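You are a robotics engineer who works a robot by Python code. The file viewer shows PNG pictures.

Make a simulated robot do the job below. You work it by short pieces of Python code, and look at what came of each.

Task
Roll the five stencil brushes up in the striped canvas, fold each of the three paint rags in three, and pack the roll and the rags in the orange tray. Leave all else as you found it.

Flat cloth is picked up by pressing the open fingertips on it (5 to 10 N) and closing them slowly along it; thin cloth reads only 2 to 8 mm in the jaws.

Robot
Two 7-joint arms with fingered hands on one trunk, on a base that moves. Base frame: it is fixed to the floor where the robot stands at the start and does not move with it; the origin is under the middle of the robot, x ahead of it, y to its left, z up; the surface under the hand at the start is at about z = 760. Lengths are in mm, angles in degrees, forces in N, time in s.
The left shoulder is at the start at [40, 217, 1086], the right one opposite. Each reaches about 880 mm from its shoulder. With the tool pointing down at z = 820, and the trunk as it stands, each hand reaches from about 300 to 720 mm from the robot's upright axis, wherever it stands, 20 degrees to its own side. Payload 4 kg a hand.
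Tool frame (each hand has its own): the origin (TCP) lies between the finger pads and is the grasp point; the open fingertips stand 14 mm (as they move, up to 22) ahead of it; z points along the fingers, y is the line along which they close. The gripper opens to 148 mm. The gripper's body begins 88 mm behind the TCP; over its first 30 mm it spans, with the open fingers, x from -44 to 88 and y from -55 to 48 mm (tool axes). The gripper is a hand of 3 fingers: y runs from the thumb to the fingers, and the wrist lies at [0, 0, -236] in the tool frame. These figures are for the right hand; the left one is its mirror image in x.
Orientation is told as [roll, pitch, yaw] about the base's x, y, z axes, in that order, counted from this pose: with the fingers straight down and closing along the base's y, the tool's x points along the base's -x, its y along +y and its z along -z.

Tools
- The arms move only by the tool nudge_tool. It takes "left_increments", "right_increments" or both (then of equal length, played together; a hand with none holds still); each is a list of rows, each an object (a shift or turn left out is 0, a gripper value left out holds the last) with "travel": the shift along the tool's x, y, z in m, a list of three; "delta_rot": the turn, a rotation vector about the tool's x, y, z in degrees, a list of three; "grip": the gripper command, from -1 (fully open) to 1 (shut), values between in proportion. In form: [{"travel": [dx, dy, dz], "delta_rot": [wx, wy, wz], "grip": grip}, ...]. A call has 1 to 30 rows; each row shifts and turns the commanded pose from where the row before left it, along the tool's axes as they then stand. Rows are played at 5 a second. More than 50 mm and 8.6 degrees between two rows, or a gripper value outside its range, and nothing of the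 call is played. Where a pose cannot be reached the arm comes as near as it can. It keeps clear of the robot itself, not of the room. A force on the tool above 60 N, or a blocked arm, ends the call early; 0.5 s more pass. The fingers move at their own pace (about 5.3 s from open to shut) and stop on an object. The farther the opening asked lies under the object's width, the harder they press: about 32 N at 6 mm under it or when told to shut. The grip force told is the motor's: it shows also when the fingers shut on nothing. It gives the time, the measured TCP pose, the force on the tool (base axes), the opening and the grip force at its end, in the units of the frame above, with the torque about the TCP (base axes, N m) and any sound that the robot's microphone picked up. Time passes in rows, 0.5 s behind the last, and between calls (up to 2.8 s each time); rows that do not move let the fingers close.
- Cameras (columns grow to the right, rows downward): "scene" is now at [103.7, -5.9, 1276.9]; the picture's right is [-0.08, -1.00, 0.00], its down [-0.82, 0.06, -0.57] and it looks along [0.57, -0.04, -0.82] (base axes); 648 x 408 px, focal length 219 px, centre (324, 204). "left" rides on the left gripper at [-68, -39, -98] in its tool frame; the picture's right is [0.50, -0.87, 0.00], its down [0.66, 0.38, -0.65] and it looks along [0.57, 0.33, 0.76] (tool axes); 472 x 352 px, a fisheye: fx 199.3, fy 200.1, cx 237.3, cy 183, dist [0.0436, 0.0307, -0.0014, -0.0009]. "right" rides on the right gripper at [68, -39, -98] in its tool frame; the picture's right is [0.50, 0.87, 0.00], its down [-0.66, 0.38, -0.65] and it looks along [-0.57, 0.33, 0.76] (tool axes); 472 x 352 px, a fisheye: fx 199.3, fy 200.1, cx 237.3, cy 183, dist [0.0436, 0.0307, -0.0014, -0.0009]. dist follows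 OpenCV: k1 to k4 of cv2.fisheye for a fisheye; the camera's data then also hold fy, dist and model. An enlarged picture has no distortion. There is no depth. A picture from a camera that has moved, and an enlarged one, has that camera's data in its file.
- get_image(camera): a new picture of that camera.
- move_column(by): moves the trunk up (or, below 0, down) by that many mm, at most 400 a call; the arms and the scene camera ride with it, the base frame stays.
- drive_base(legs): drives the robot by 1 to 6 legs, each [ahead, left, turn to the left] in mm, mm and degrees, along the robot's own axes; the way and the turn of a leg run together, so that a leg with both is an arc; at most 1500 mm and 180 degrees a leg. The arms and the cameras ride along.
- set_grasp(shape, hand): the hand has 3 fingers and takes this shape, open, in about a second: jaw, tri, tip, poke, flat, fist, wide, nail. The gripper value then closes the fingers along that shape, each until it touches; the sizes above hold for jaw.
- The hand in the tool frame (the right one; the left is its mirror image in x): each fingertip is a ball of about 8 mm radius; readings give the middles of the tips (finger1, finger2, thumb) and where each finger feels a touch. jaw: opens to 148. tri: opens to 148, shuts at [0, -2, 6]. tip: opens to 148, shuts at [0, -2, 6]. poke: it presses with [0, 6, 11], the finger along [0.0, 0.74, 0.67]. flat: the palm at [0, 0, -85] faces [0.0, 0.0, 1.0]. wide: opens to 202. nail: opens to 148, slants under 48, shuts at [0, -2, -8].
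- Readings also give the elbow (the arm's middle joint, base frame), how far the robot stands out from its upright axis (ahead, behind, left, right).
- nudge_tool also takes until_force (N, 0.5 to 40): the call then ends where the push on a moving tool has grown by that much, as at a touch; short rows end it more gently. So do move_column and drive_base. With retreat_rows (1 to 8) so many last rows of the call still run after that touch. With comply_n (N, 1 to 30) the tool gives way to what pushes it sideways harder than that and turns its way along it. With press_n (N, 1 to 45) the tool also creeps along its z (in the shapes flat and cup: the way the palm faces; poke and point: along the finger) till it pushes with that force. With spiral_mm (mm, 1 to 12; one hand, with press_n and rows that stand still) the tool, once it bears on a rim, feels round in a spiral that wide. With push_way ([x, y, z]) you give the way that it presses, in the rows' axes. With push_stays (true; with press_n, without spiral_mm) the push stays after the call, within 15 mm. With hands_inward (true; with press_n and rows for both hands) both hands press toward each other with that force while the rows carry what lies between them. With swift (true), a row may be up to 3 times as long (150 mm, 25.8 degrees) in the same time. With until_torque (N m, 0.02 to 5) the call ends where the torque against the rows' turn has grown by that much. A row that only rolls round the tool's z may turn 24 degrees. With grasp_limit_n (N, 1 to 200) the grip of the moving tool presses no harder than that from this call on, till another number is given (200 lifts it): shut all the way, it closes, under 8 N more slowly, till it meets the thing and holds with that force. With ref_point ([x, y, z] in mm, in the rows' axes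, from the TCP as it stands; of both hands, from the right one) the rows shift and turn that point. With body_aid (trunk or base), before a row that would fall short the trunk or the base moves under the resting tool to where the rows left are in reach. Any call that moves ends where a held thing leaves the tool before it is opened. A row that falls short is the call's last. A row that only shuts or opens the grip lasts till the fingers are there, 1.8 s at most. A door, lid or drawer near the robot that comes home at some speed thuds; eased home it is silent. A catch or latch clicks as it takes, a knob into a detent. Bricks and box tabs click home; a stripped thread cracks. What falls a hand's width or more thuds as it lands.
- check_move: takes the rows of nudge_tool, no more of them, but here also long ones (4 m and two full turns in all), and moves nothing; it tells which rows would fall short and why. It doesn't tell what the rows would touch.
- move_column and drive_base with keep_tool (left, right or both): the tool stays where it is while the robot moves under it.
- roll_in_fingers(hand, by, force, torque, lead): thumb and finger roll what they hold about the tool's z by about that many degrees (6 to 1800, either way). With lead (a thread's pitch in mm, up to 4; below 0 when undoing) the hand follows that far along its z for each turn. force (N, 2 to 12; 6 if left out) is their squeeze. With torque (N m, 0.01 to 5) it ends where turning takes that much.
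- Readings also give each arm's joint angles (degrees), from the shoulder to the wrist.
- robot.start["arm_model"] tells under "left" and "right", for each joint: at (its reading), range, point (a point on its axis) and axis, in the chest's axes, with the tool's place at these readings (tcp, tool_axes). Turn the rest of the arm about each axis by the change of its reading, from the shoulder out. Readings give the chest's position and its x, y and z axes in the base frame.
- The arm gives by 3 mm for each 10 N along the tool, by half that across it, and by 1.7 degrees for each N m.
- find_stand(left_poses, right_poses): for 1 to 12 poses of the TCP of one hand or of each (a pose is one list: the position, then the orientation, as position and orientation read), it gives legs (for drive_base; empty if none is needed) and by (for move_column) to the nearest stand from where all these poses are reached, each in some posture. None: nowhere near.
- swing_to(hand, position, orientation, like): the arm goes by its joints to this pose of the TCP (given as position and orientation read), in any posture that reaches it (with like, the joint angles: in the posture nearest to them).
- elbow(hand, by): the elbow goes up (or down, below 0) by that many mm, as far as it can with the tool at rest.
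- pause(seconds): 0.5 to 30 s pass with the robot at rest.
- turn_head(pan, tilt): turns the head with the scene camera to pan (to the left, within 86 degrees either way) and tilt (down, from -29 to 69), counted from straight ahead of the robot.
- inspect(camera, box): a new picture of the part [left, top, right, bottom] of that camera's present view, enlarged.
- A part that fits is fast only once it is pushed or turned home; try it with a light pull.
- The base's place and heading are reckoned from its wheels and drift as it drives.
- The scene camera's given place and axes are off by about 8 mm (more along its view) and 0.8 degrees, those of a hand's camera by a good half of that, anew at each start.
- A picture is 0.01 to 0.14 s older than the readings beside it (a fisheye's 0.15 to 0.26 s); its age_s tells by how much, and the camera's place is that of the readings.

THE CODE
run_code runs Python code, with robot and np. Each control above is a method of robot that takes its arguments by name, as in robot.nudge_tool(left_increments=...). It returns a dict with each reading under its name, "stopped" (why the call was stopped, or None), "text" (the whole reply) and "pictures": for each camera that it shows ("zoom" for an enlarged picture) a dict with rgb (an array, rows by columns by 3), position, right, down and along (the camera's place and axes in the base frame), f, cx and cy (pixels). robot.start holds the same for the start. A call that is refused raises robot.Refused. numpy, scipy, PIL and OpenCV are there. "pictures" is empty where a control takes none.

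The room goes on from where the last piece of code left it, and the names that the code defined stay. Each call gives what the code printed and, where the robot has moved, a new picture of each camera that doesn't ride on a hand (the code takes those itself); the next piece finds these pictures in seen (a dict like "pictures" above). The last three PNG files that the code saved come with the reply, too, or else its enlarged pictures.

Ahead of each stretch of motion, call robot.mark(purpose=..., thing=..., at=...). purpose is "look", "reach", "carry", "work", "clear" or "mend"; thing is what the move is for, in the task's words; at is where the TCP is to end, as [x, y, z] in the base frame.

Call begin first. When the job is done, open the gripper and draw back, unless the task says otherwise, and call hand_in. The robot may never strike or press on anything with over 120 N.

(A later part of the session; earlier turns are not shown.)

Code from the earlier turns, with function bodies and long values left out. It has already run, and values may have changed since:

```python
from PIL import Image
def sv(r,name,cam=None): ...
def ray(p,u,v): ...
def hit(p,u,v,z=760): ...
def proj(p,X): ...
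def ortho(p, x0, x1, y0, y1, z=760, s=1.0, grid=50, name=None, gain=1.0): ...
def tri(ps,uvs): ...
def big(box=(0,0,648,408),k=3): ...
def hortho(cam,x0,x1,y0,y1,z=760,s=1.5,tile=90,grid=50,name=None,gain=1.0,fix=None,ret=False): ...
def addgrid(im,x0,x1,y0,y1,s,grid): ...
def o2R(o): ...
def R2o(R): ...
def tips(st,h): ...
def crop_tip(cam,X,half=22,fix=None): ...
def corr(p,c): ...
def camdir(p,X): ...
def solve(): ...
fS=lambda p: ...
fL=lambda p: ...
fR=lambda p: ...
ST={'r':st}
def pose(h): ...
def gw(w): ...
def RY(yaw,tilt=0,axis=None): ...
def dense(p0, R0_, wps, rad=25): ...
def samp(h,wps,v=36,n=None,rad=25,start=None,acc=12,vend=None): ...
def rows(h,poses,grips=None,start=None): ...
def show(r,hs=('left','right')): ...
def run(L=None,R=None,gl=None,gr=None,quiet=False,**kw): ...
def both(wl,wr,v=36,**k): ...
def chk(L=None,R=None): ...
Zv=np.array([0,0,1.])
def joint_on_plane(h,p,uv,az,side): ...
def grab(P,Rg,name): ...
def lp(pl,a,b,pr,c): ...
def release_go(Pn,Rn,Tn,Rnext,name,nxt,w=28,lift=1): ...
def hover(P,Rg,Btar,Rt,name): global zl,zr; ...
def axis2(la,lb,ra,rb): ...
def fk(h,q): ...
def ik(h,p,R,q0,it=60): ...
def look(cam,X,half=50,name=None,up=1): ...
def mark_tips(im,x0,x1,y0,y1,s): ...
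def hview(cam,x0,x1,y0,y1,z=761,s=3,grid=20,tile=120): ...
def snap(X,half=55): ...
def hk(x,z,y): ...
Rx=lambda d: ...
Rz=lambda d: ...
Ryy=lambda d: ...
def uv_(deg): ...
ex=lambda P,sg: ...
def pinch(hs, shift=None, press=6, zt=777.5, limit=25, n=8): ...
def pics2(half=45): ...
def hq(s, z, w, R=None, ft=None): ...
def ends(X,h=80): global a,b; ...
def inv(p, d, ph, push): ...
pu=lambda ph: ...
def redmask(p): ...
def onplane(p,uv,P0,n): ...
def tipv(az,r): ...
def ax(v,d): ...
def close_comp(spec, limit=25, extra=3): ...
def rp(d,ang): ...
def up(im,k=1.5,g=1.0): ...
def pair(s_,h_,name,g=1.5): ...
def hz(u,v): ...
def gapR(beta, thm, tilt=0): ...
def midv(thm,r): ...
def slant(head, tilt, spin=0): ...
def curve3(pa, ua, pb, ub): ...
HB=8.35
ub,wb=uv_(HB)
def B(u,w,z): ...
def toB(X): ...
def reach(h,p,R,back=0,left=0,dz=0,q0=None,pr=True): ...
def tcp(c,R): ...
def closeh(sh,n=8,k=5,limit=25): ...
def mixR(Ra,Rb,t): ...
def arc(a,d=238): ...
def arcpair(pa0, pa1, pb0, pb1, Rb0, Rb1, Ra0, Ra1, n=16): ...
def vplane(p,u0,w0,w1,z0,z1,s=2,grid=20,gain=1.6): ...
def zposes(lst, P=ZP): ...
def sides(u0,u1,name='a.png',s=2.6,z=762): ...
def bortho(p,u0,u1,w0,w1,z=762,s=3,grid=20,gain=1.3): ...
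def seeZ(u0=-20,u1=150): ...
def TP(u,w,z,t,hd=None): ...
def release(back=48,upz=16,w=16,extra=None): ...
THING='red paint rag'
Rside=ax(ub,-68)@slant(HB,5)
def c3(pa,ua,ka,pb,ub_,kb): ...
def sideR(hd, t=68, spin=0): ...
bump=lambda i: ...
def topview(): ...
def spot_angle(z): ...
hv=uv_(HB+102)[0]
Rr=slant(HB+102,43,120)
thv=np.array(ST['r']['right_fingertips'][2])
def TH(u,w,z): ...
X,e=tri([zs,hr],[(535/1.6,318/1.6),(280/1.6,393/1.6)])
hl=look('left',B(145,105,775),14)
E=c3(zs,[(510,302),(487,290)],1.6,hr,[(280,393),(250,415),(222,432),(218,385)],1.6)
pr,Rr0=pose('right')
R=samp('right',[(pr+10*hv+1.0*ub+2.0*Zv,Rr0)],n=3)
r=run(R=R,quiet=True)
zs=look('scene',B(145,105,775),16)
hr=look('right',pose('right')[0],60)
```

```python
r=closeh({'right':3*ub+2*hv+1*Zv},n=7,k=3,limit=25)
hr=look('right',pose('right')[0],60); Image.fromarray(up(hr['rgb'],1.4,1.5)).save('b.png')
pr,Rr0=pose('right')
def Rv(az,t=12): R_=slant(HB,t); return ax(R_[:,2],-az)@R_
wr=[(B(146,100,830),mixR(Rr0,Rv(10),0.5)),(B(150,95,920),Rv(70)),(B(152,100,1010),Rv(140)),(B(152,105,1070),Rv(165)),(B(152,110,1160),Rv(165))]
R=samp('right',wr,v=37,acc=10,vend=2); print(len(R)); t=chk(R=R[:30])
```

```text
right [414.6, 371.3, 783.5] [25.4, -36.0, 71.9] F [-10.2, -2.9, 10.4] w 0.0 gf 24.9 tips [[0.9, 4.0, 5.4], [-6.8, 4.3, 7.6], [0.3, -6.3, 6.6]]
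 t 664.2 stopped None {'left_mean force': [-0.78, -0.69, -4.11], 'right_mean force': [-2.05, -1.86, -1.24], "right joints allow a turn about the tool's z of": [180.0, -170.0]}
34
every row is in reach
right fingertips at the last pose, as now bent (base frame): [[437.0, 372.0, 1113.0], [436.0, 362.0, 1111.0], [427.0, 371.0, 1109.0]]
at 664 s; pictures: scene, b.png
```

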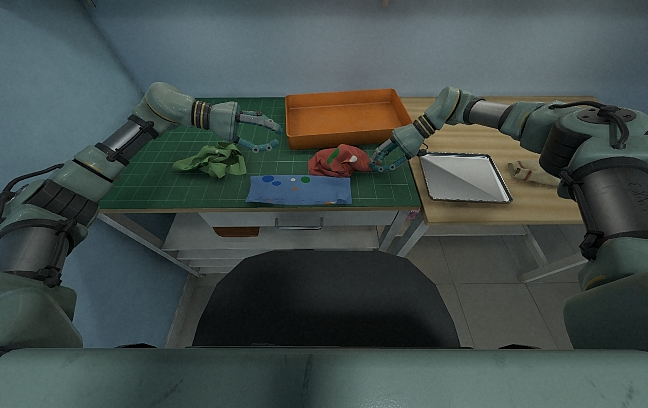

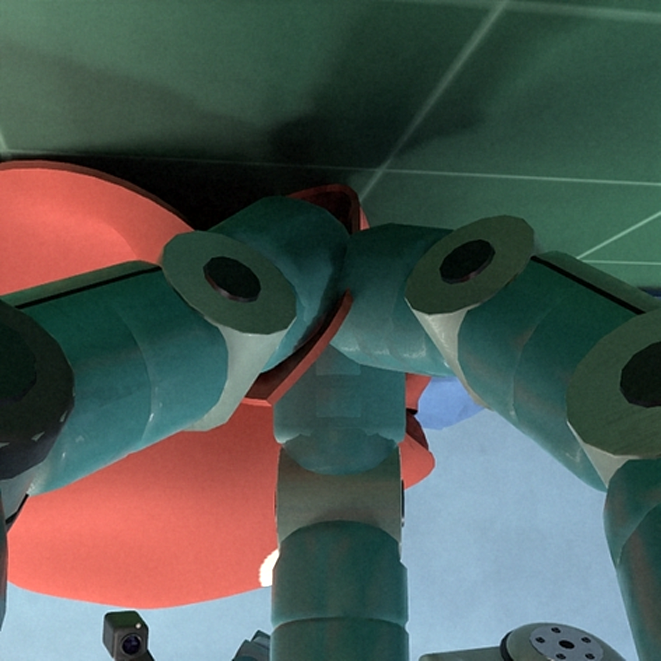

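```python
wr[-1]=(B(152,110,1138),Rv(165))
R=samp('right',wr,v=40,acc=10,vend=1.6); print(len(R))
robot.mark(purpose='work',thing=THING,at=[float(x) for x in R[-1][0]])
r=run(R=R)
zs=look('scene',B(150,130,940),78); Image.fromarray(up(zs['rgb'],2,2.0)).save('a.png')
hl=look('left',B(150,130,880),75); Image.fromarray(up(hl['rgb'],1.8,1.6)).save('b.png')
hr=look('right',B(150,110,900),75); Image.fromarray(up(hr['rgb'],1.6,1.5)).save('c.png')
```

```text
31
right [431.8, 372.3, 1136.8] [11.9, 2.7, -96.5] F [-0.6, -1.2, -0.6] w 0.0 gf 24.6 tips [[3.2, 4.2, 5.9], [-6.8, 4.3, 7.6], [0.3, -6.3, 6.6]]
 t 672.3 stopped None {"right joints allow a turn about the tool's z of": [330.0, -10.0]}
at 676 s; pictures: scene, a.png, b.png, c.png
```

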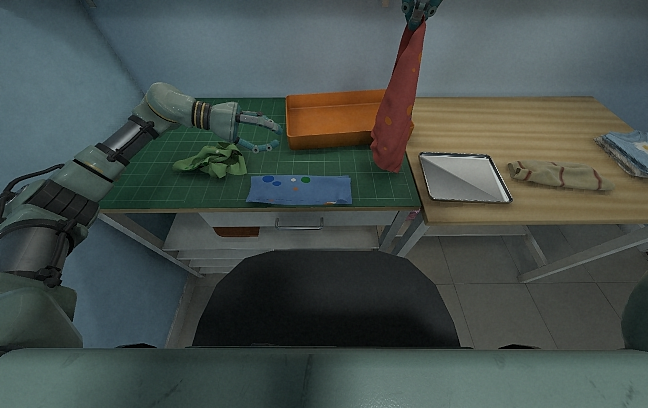

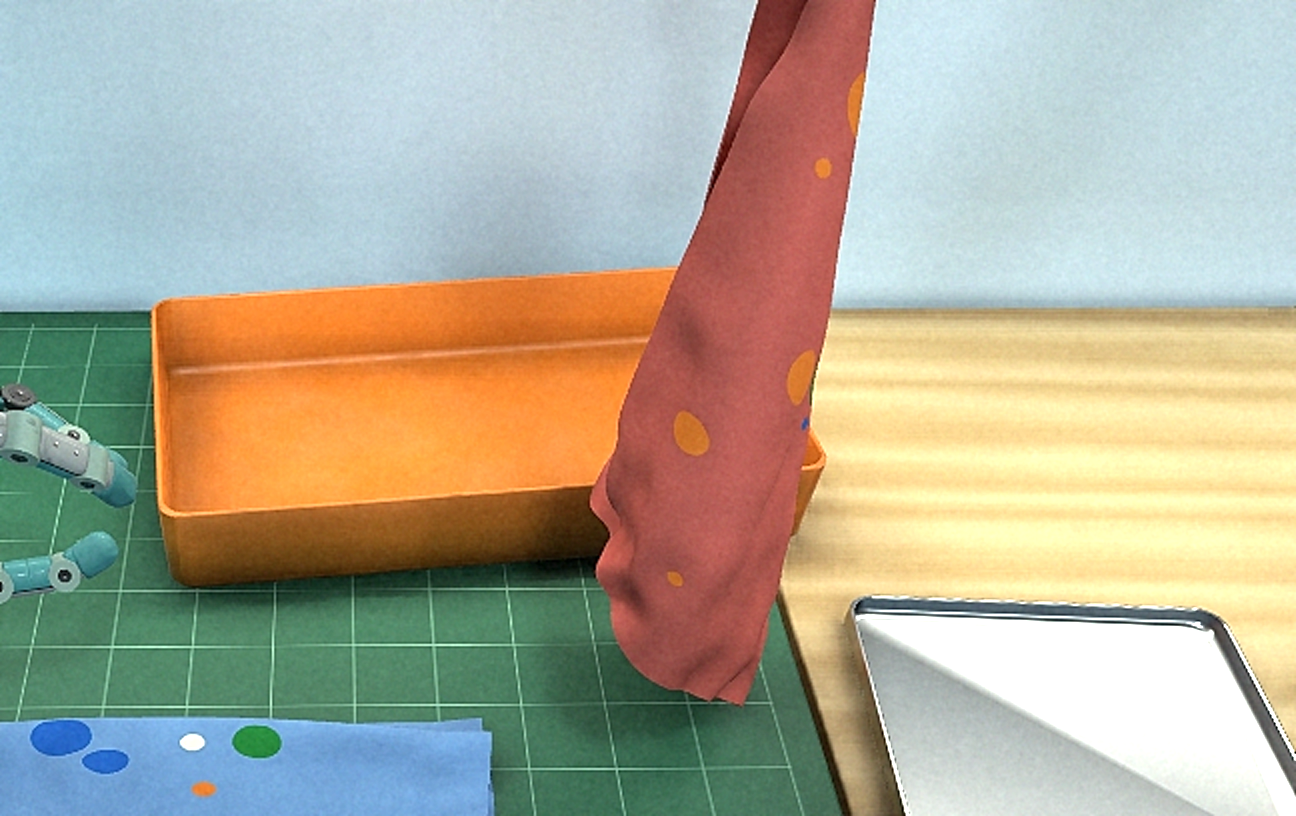

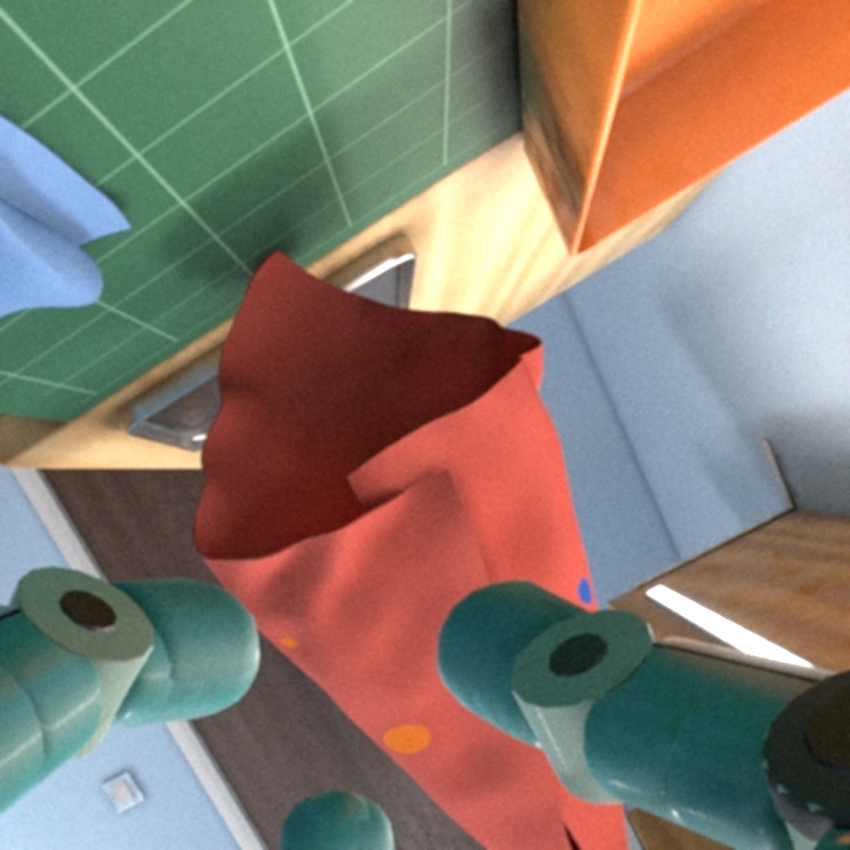

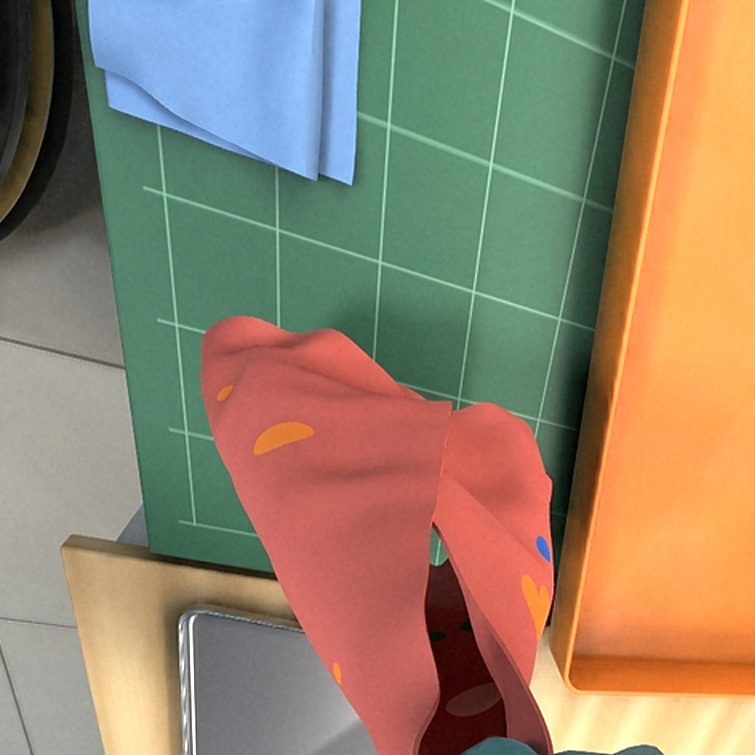

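```python
hr2=look('right',B(150,110,900),75); hl2=look('left',B(150,110,800),40); z5=look('scene',B(152,110,1120),22)
Image.fromarray(np.hstack([up(hr2['rgb'],1.3,1.5),up(hl2['rgb'],1.3,1.6)])).save('a.png'); Image.fromarray(up(z5['rgb'],1.4,2)).save('b.png')
X,e=tri([hl,hr],[(450/1.8,472/1.8),(451/1.6,402/1.6)]); print('A',toB(X).round(),e)
X,e=tri([hl,zs],[(277/1.8,252/1.8),(742/2,705/2)]); print('B?',toB(X).round(),e)
print(ST['r']['right_joint angles'])
for hd,t_ in [(0,30),(30,30),(30,55),(50,40),(50,60),(70,60),(90,60)]:
    R_=slant(HB+hd,t_,180); q,ep,er=reach('right',B(152,130,1130),R_,pr=False); print(hd,t_,round(ep,1),round(er,1),q.round())
```

```text
A [163. 138. 882.] [array([-6.2,  2.5]), array([6.5, 1.7])]
B? [139.  34. 754.] [array([-7.3, -2.6]), array([ 1.4, -5.2])]
[135.0, 17.5, -124.1, 65.5, -84.4, 102.2, -160.6]
0 30 0.0 0.0 [ 137.   25. -118.   89.  -97.   82. -147.]
30 30 11.9 5.7 [ 135.   33. -117.   94.  -90.   70. -169.]
30 55 0.0 0.0 [ 127.   47. -107.  110. -111.   54. -152.]
50 40 25.9 13.3 [ 137.   41. -121.  106.  -90.   47. -169.]
50 60 11.9 6.4 [ 131.   50. -119.  110.  -90.   28. -169.]
70 60 39.2 21.0 [ 133.   49. -127.  114.  -90.   14. -169.]
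90 60 0.0 0.0 [ 127.   29. -144.   59. -137.  -92.  -64.]
at 676 s; pictures: a.png, b.png
```

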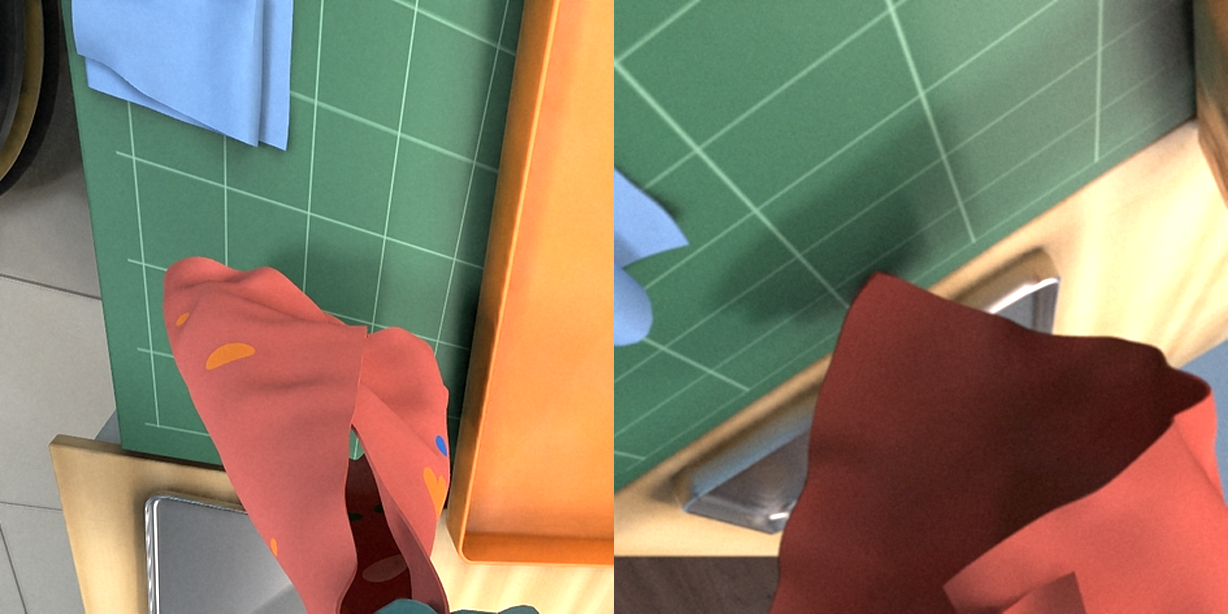

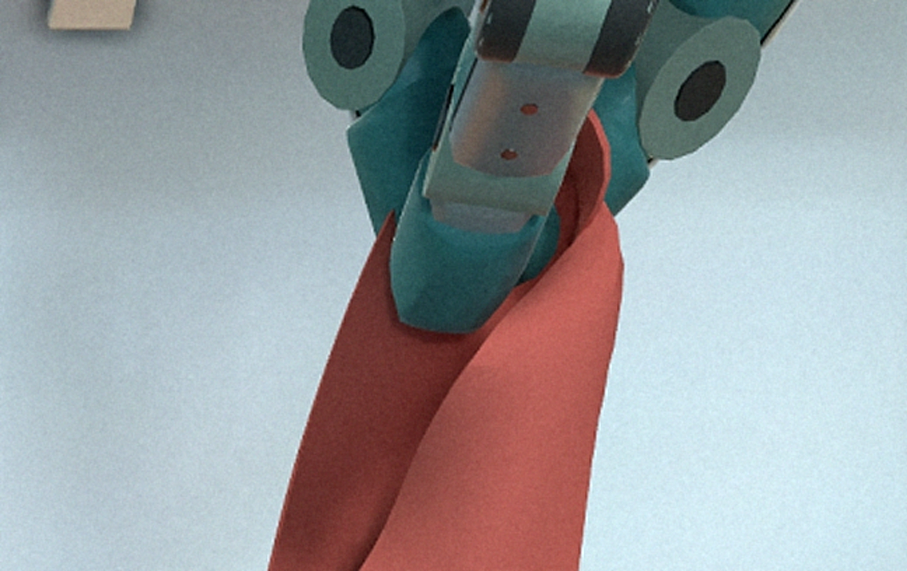

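```python
pr,Rr0=pose('right'); Rt=ax(Rr0[:,2],-6)@Rr0
p1=pr+28*Zv; p2=pr-16*Zv
R=samp('right',[(p1,Rt)],n=3)+[(p1,Rt)]*8; R+=samp('right',[(p2,Rt)],n=4,start=R[-1])+[(p2,Rt)]*2
r=run(R=R)
zs=look('scene',B(140,130,880),42); Image.fromarray(up(zs['rgb'],1.8,2.0)).save('a.png')
hl=look('left',B(140,130,870),55); Image.fromarray(up(hl['rgb'],1.7,1.6)).save('b.png')
hr=look('right',B(140,120,880),50); Image.fromarray(up(hr['rgb'],1.6,1.5)).save('c.png')
```

```text
right [431.2, 371.3, 1120.8] [12.0, 1.7, -91.1] F [-0.3, -1.0, 0.1] w 0.0 gf 25.1 tips [[3.2, 4.2, 5.9], [-6.8, 4.3, 7.6], [0.3, -6.3, 6.6]]
 t 679.3 stopped None {'left_mean force': [-0.65, -0.67, -3.37], 'right_mean force': [-0.24, -1.31, 0.01], "right joints allow a turn about the tool's z of": [340.0, 0.0]}
at 680 s; pictures: scene, a.png, b.png, c.png
```

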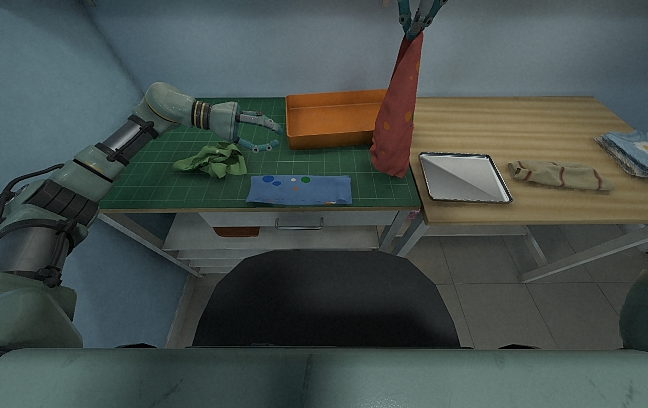

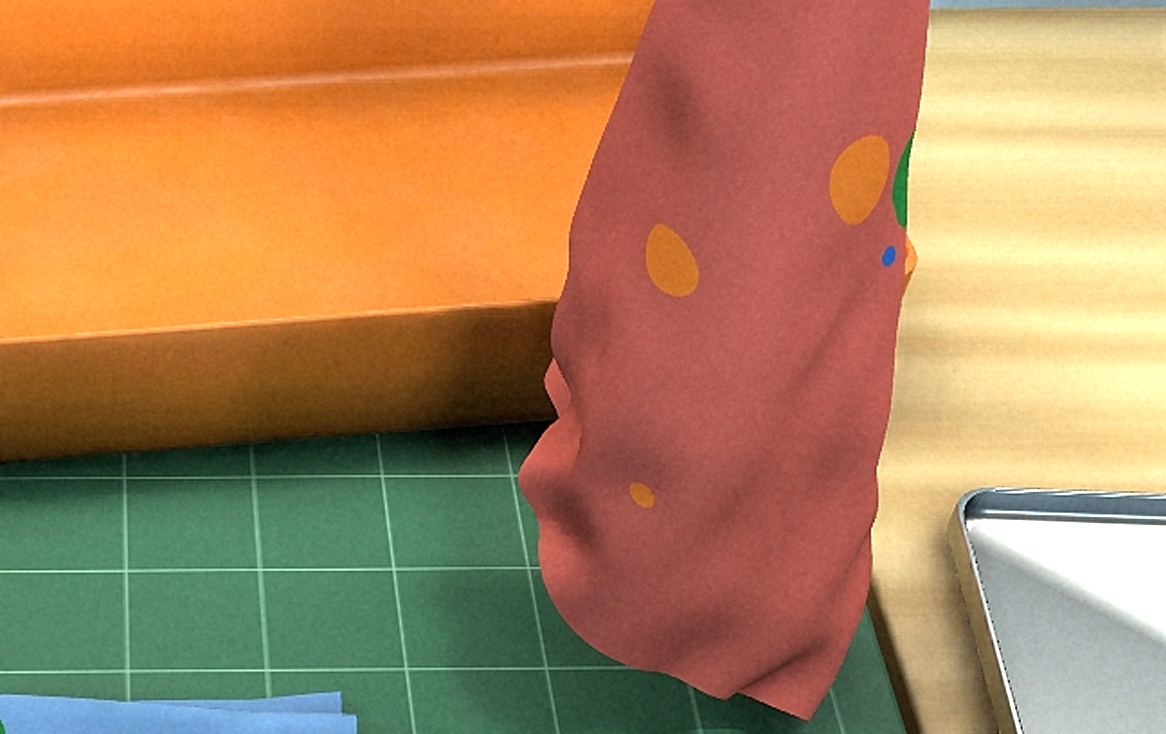

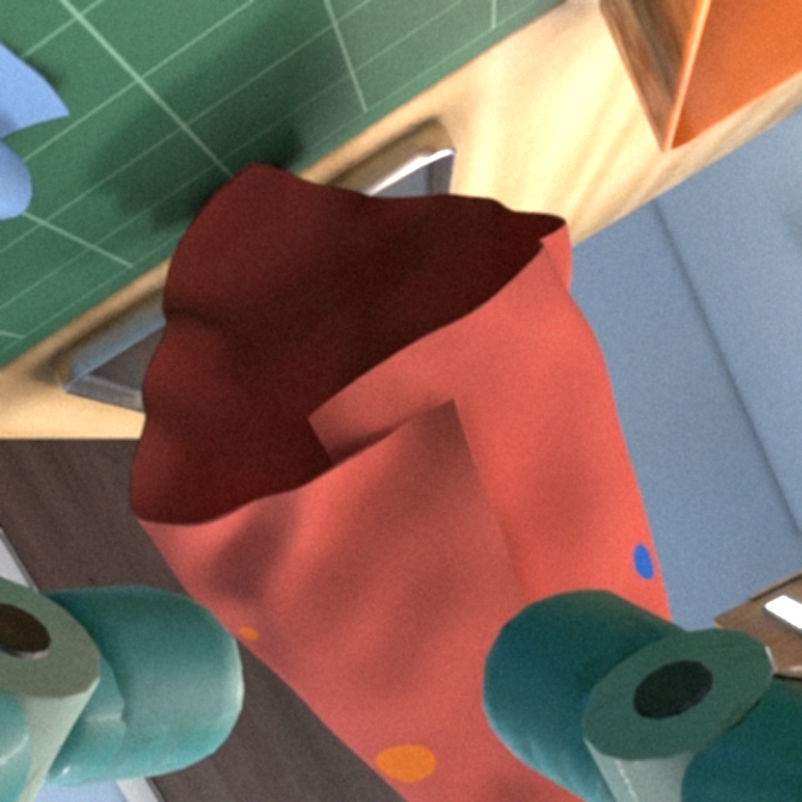

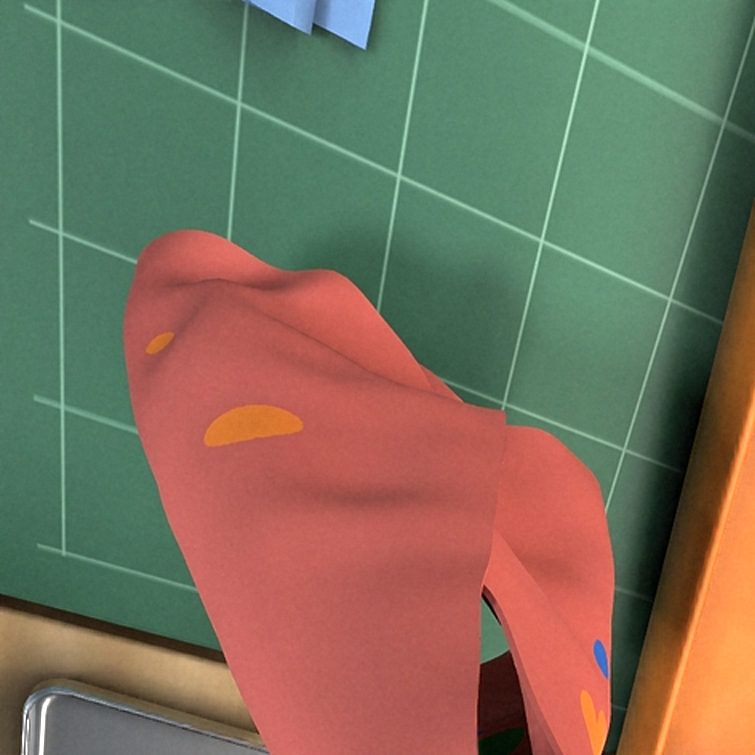

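```python
pr,Rr0=pose('right'); pl,Rl0=pose('left')
foot=np.array([128.,36]); b0=toB(pr); rad_=np.linalg.norm(b0[:2]-foot); a0=np.degrees(np.arctan2(b0[1]-foot[1],b0[0]-foot[0])); print(b0,rad_,a0)
wr=[(B(*(foot+(rad_+d_)*np.array([np.cos(np.radians(a_)),np.sin(np.radians(a_))])),z_),Rr0) for a_,d_,z_ in [(95,5,1112),(120,10,1108),(145,12,1108),(162,10,1108)]]
R=samp('right',wr,v=10,acc=4,rad=20); L=samp('left',[(B(60,260,880),Rside)],n=len(R))
t=chk(L,R)
if 'every row' in t:
    r=run(L,R)
    zs=look('scene',B(50,80,860),46); Image.fromarray(up(zs['rgb'],1.8,2.0)).save('a.png')
    hl=look('left',B(40,80,860),65); Image.fromarray(up(hl['rgb'],1.7,1.6)).save('b.png')
    hr=look('right',B(40,70,870),55); Image.fromarray(up(hr['rgb'],1.6,1.5)).save('c.png')
```

```text
[ 151.9899669   111.40906589 1120.8       ] 79.13308871871183 72.35251611349896
every row is in reach
left fingertips at the last pose, as now bent (base frame): [[308.0, 504.0, 859.0], [309.0, 489.0, 896.0], [343.0, 505.0, 878.0]]
right fingertips at the last pose, as now bent (base frame): [[336.0, 312.0, 1103.0], [336.0, 302.0, 1101.0], [326.0, 309.0, 1099.0]]
left [318.2, 504.7, 880.0] [-5.4, 68.2, 97.7] F [-0.4, -0.3, -3.4] w 29.4 gf 0.0 tips [[-20.9, 11.2, 5.8], [20.4, 12.0, 5.7], [0.3, -23.5, 6.5]]
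right [330.7, 309.1, 1107.9] [11.9, 1.7, -91.1] F [0.0, -1.0, -0.5] w 0.0 gf 24.9 tips [[3.2, 4.2, 5.9], [-6.8, 4.3, 7.6], [0.3, -6.3, 6.6]]
 t 684.8 stopped None {"left joints allow a turn about the tool's z of": [200.0, -140.0], "right joints allow a turn about the tool's z of": [320.0, -20.0]}
at 688 s; pictures: scene, a.png, b.png, c.png
```

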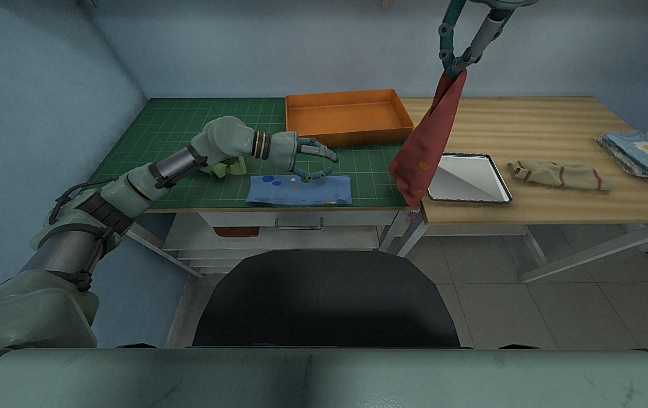

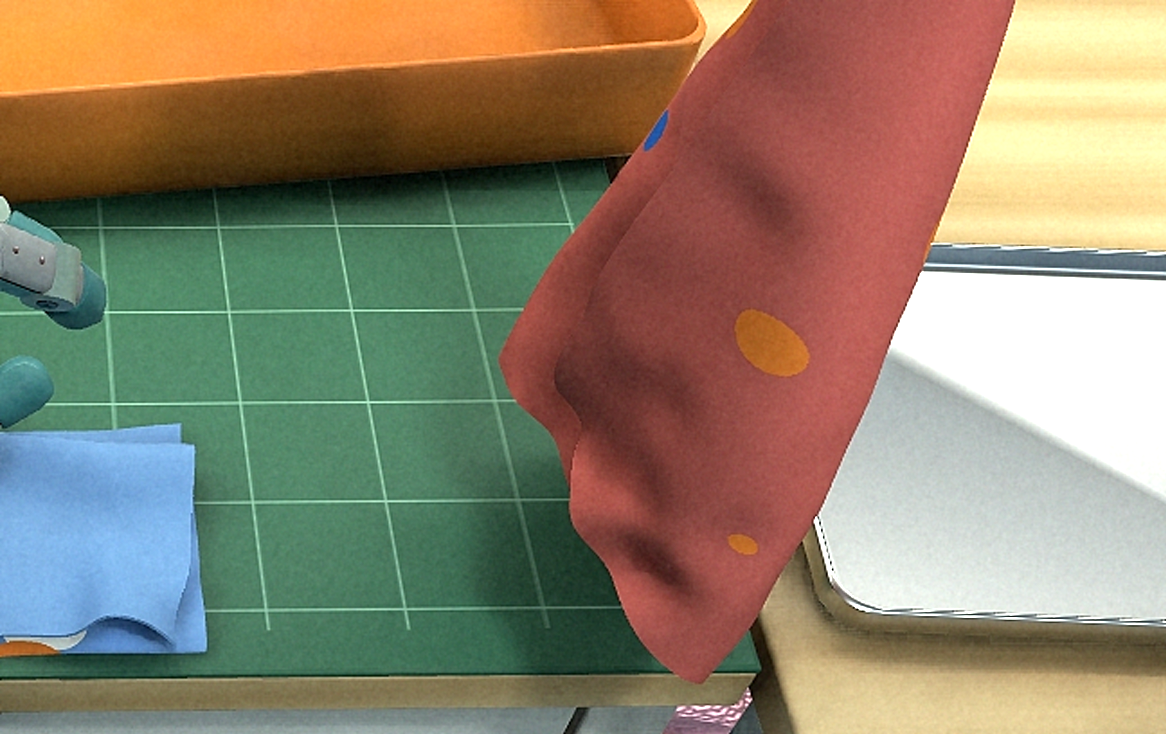

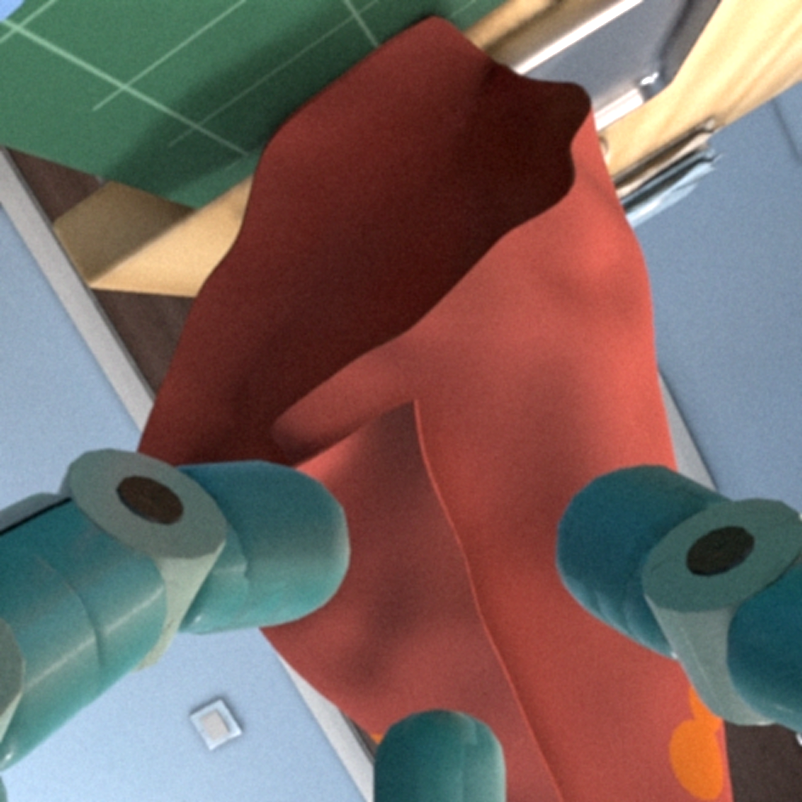

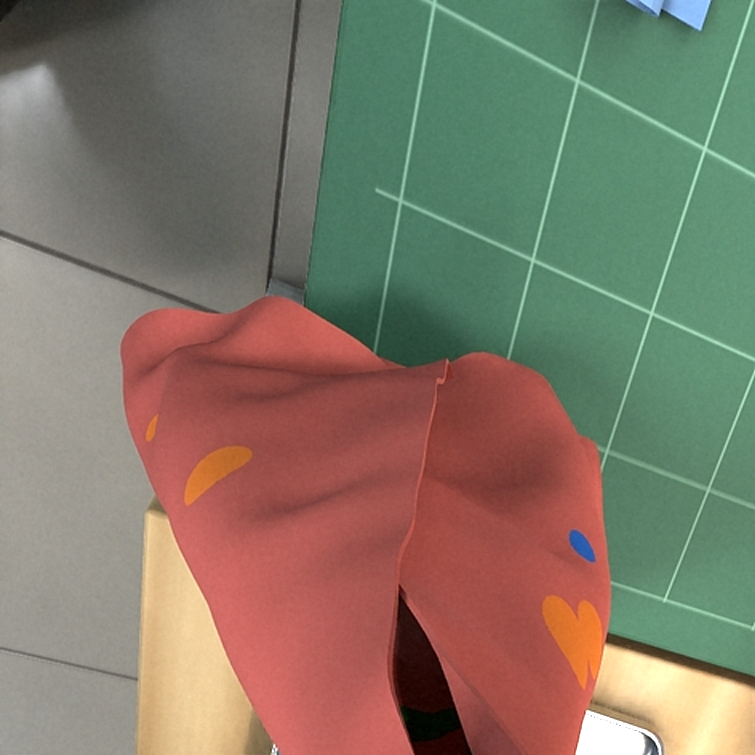

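```python
A2,e=tri([zs,hl,hr],[(555/1.8,375/1.8),(416/1.7,401/1.7),(447/1.6,360/1.6)]); print('A',toB(A2).round(1),e)
Eh=c3(hl,[(423,450),(445,510),(468,565),(485,625),(520,710),(558,795)],1.7,zs,[(555,375),(568,350),(588,310),(600,270),(630,225),(660,180),(680,130),(715,75)],1.8)
Eb=c3(hl,[(385,418),(345,442),(300,466)],1.7,zs,[(555,375),(565,395),(580,420),(576,460),(570,505),(580,535),(610,575)],1.8)
X,e=tri([zs,hr],[(657/1.8,130/1.8),(582/1.6,545/1.6)]); print('blue spot',toB(X).round(1),e)
Ei=c3(hl,[(560,200),(500,242),(455,288),(410,330)],1.7,zs,[(500,360),(505,385),(520,405),(550,430),(568,470)],1.8)
Ei=c3(hl,[(560,200),(500,242),(455,288),(410,330)],1.7,hr,[(598,440),(578,435),(560,400),(540,375),(500,355),(470,353),(450,360),(400,367)],1.6)
X,e=tri([hl,hr],[(470/1.7,900/1.7),(401/1.6,587/1.6)]); print([toB(hit(hr,401/1.6,587/1.6,z_)).round().tolist() for z_ in (940,970,1000)])
```

```text
A [ 47.7  91.6 853.9] [array([-3.9,  6.6]), array([0.6, 5.8]), array([5.6, 7.7])]
[[44.0, 92.0, 863.0], [42.0, 92.0, 880.0], [40.0, 92.0, 896.0], [36.0, 95.0, 912.0], [33.0, 93.0, 938.0], [30.0, 92.0, 967.0]]
[[38.0, 84.0, 851.0], [26.0, 86.0, 851.0], [13.0, 89.0, 851.0]]
blue spot [ 80.1  73.9 929.2] [array([-1. , -0.1]), array([-0.7,  1.1])]
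[[98.0, 90.0, 823.0], [85.0, 94.0, 829.0], [71.0, 97.0, 833.0], [56.0, 95.0, 836.0]]
[[103.0, 84.0, 827.0], [86.0, 93.0, 829.0], [71.0, 97.0, 833.0], [57.0, 97.0, 836.0]]
[[34.0, 53.0, 940.0], [30.0, 63.0, 970.0], [25.0, 73.0, 1000.0]]
at 688 s; pictures: none, as the robot has not moved
```

```python
def sideL(hd,t=68,spin=0):
    R=ax(Zv,hd+90)@ax(ub,-t)@slant(HB,0); return ax(R[:,2],spin)@R if spin else R
for pos in [(65,105,912),(35,165,912)]:
  for hd in (-115,-125,-135,-145):
    for t_ in (55,75):
        q,ep,er=reach('left',B(*pos),sideL(hd,t_),pr=False); print(pos,hd,t_,round(ep,1),q.round())
print(ST['r']['left_joint angles'])
```

```text
(65, 105, 912) -115 55 0.0 [ 78.   5. -73.  62. -84.  85.   0.]
(65, 105, 912) -115 75 0.0 [ 67.   4. -63.  56. -76.  87. -13.]
(65, 105, 912) -125 55 0.0 [ 81.  -2. -75.  45. -85. 100. -21.]
(65, 105, 912) -125 75 0.1 [ 73.  -5. -66.  32. -80. 110. -37.]
(65, 105, 912) -135 55 1.8 [ 85. -17. -79.  12. -94. 127. -56.]
(65, 105, 912) -135 75 13.3 [ 79. -14. -80.  11. -80. 130. -60.]
(65, 105, 912) -145 55 17.3 [ 87. -18. -91.  11. -88. 132. -66.]
(65, 105, 912) -145 75 32.0 [ 80. -15. -88.  11. -79. 136. -68.]
(35, 165, 912) -115 55 0.0 [ 75.  16. -72.  79. -84.  82.   7.]
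(35, 165, 912) -115 75 0.0 [ 63.  16. -62.  74. -75.  83.  -7.]
(35, 165, 912) -125 55 0.0 [ 78.  11. -74.  68. -83.  95. -11.]
(35, 165, 912) -125 75 0.0 [ 68.  10. -65.  59. -76. 100. -23.]
(35, 165, 912) -135 55 0.0 [ 81.   5. -78.  55. -84. 108. -30.]
(35, 165, 912) -135 75 0.1 [ 74.   2. -72.  40. -81. 121. -45.]
(35, 165, 912) -145 55 0.1 [ 85.  -3. -85.  37. -88. 126. -53.]
(35, 165, 912) -145 75 7.0 [ 80. -11. -88.  11. -95. 155. -85.]
[55.6, 38.3, -61.1, 104.1, -88.2, 49.9, 32.4]
at 688 s; pictures: none, as the robot has not moved
```

```python
Rg=sideL(-125,72); thv=np.array(ST['r']['left_fingertips'][2])
def THL(u,w,z,R_=None): R_=Rg if R_ is None else R_; return (B(u,w,z)-R_@thv,R_)
L=samp('left',[THL(85,150,900),THL(72,100,905)],v=22,acc=7)
print(np.array([toB(L[-1][0]+Rg@np.array(x)) for x in ST['r']['left_fingertips']]).round())
t=chk(L=L)
if 'every row' in t:
    robot.mark(purpose='reach',thing=THING,at=[float(x) for x in B(30,95,870)])
    r=run(L=L)
    zs=look('scene',B(45,90,885),24); Image.fromarray(up(zs['rgb'],1.6,2.0)).save('a.png')
    hl=look('left',B(45,90,890),75); Image.fromarray(up(hl['rgb'],1.8,1.6)).save('b.png')
    hr=look('right',B(45,90,890),36); Image.fromarray(up(hr['rgb'],1.6,1.5)).save('c.png')
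```

```text
[[ 48. 126. 885.]
 [ 40. 116. 924.]
 [ 72. 100. 905.]]
every row is in reach
left fingertips at the last pose, as now bent (base frame): [[326.0, 370.0, 885.0], [320.0, 359.0, 923.0], [355.0, 349.0, 904.0]]
left [335.6, 364.8, 905.8] [0.4, 71.8, 63.8] F [0.5, -2.6, -2.5] w 29.4 gf 0.1 tips [[-20.9, 11.2, 5.8], [20.4, 12.0, 5.7], [0.3, -23.5, 6.5]]
 t 691.8 stopped None {"left joints allow a turn about the tool's z of": [140.0, -210.0]}
at 692 s; pictures: scene, a.png, b.png, c.png
```

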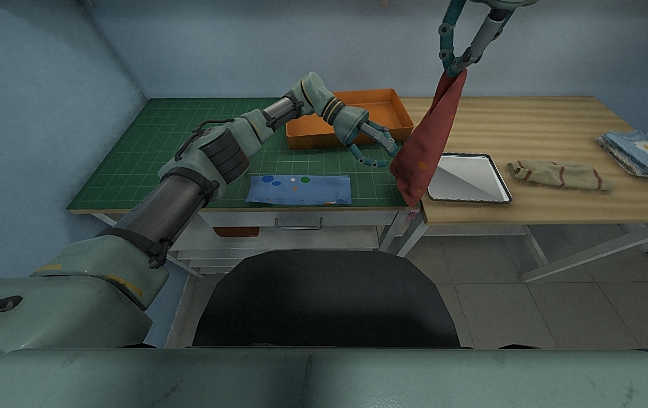

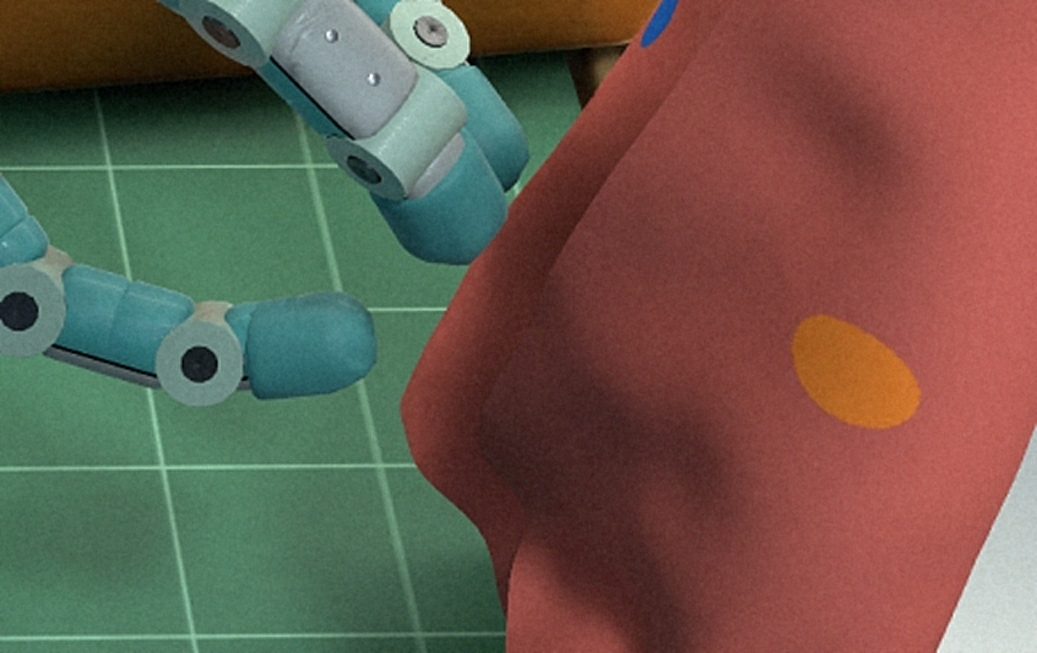

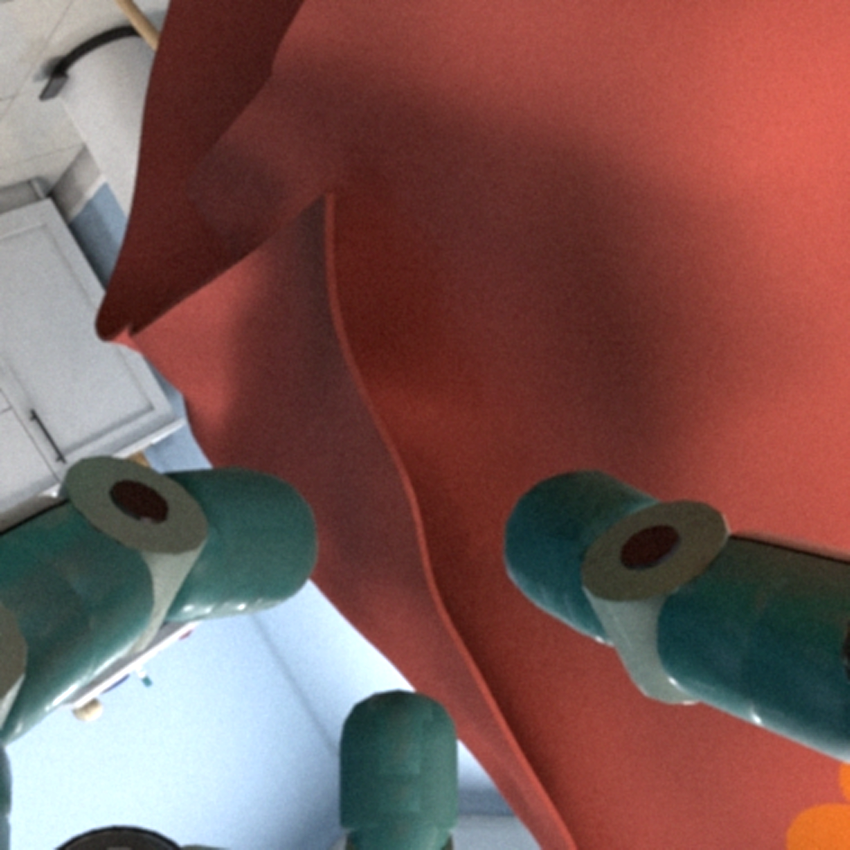

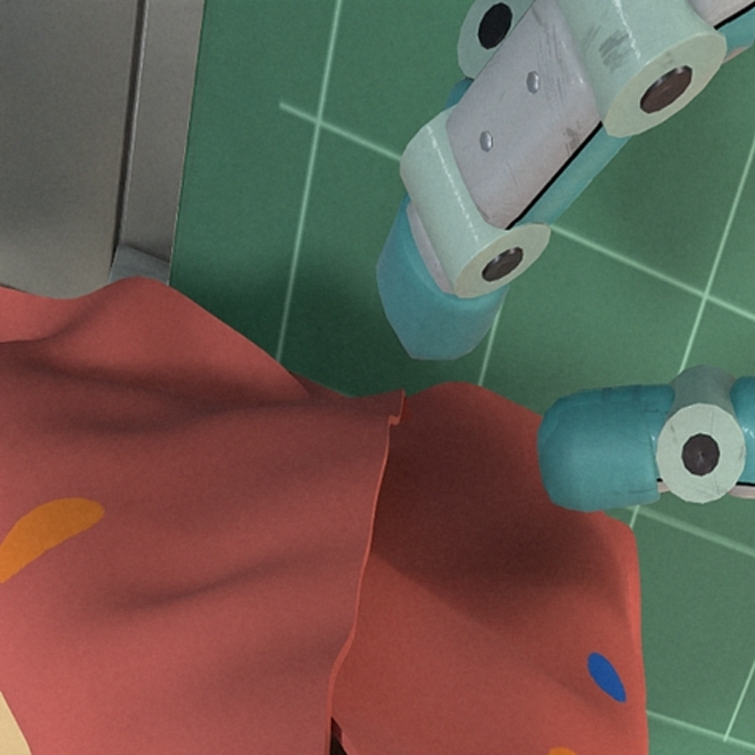

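```python
A2,e=tri([hl,hr],[(329/1.8,195/1.8),(403/1.6,391/1.6)]); print('A',toB(A2).round(1),e)
Eh=c3(hl,[(333,290),(365,390),(412,495),(435,600),(490,700),(570,840)],1.8,zs,[(478,430),(490,395),(520,335),(550,270),(600,185),(650,115),(700,30)],1.6)
Eh=c3(hl,[(333,290),(365,390),(412,495),(435,600),(490,700),(570,840)],1.8,hr,[(403,391),(400,418),(390,420),(385,460),(375,510),(368,560),(352,640),(333,680),(330,750)],1.6)
X,e=tri([zs,hr],[(660/1.6,20/1.6),(607/1.6,677/1.6)]); print('blue spot',toB(X).round(1),e)
tp=tips(ST['r'],'left'); print(np.array([toB(x) for x in tp]).round(),(proj(hr,tp)*1.6).round())
```

```text
A [ 49.7  88.7 851. ] [array([-7.5,  2.5]), array([2.9, 6.6])]
[[47.0, 91.0, 862.0], [45.0, 92.0, 876.0], [43.0, 92.0, 893.0], [38.0, 93.0, 910.0], [36.0, 91.0, 930.0], [33.0, 87.0, 964.0]]
[[47.0, 91.0, 862.0], [45.0, 92.0, 876.0], [41.0, 90.0, 893.0], [40.0, 95.0, 909.0], [36.0, 91.0, 930.0], [32.0, 86.0, 965.0]]
blue spot [ 86.2  68.2 920.4] [array([-0.4,  0. ]), array([-0.3,  0.4])]
[[ 48. 126. 884.]
 [ 40. 116. 923.]
 [ 72. 100. 904.]] [[475. 191.]
 [443. 278.]
 [578. 440.]]
at 692 s; pictures: none, as the robot has not moved
```

```python
L=samp('left',[THL(60,86,905),THL(43,82.5,905),THL(25,83,903),THL(24,94,884),THL(26,104,872)],v=7,acc=3,rad=8)
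r=run(L=L)
print(np.array([toB(x) for x in tips(r,'left')]).round())
hl=look('left',pose('left')[0],75); Image.fromarray(up(hl['rgb'],1.8,1.6)).save('b.png')
hr=look('right',B(30,100,870),36); Image.fromarray(up(hr['rgb'],1.6,1.5)).save('c.png')
zs=look('scene',B(30,100,870),22); Image.fromarray(up(zs['rgb'],1.6,2.0)).save('a.png')
```

```text
left [289.5, 362.2, 873.7] [0.5, 71.8, 63.9] F [0.4, -2.0, -2.4] w 29.4 gf 0.0 tips [[-20.9, 11.2, 5.8], [20.4, 12.0, 5.7], [0.3, -23.5, 6.5]]
 t 696.1 stopped None {"left joints allow a turn about the tool's z of": [150.0, -230.0]}
[[  2. 130. 852.]
 [ -6. 120. 891.]
 [ 26. 104. 872.]]
at 696 s; pictures: scene, b.png, c.png, a.png
```

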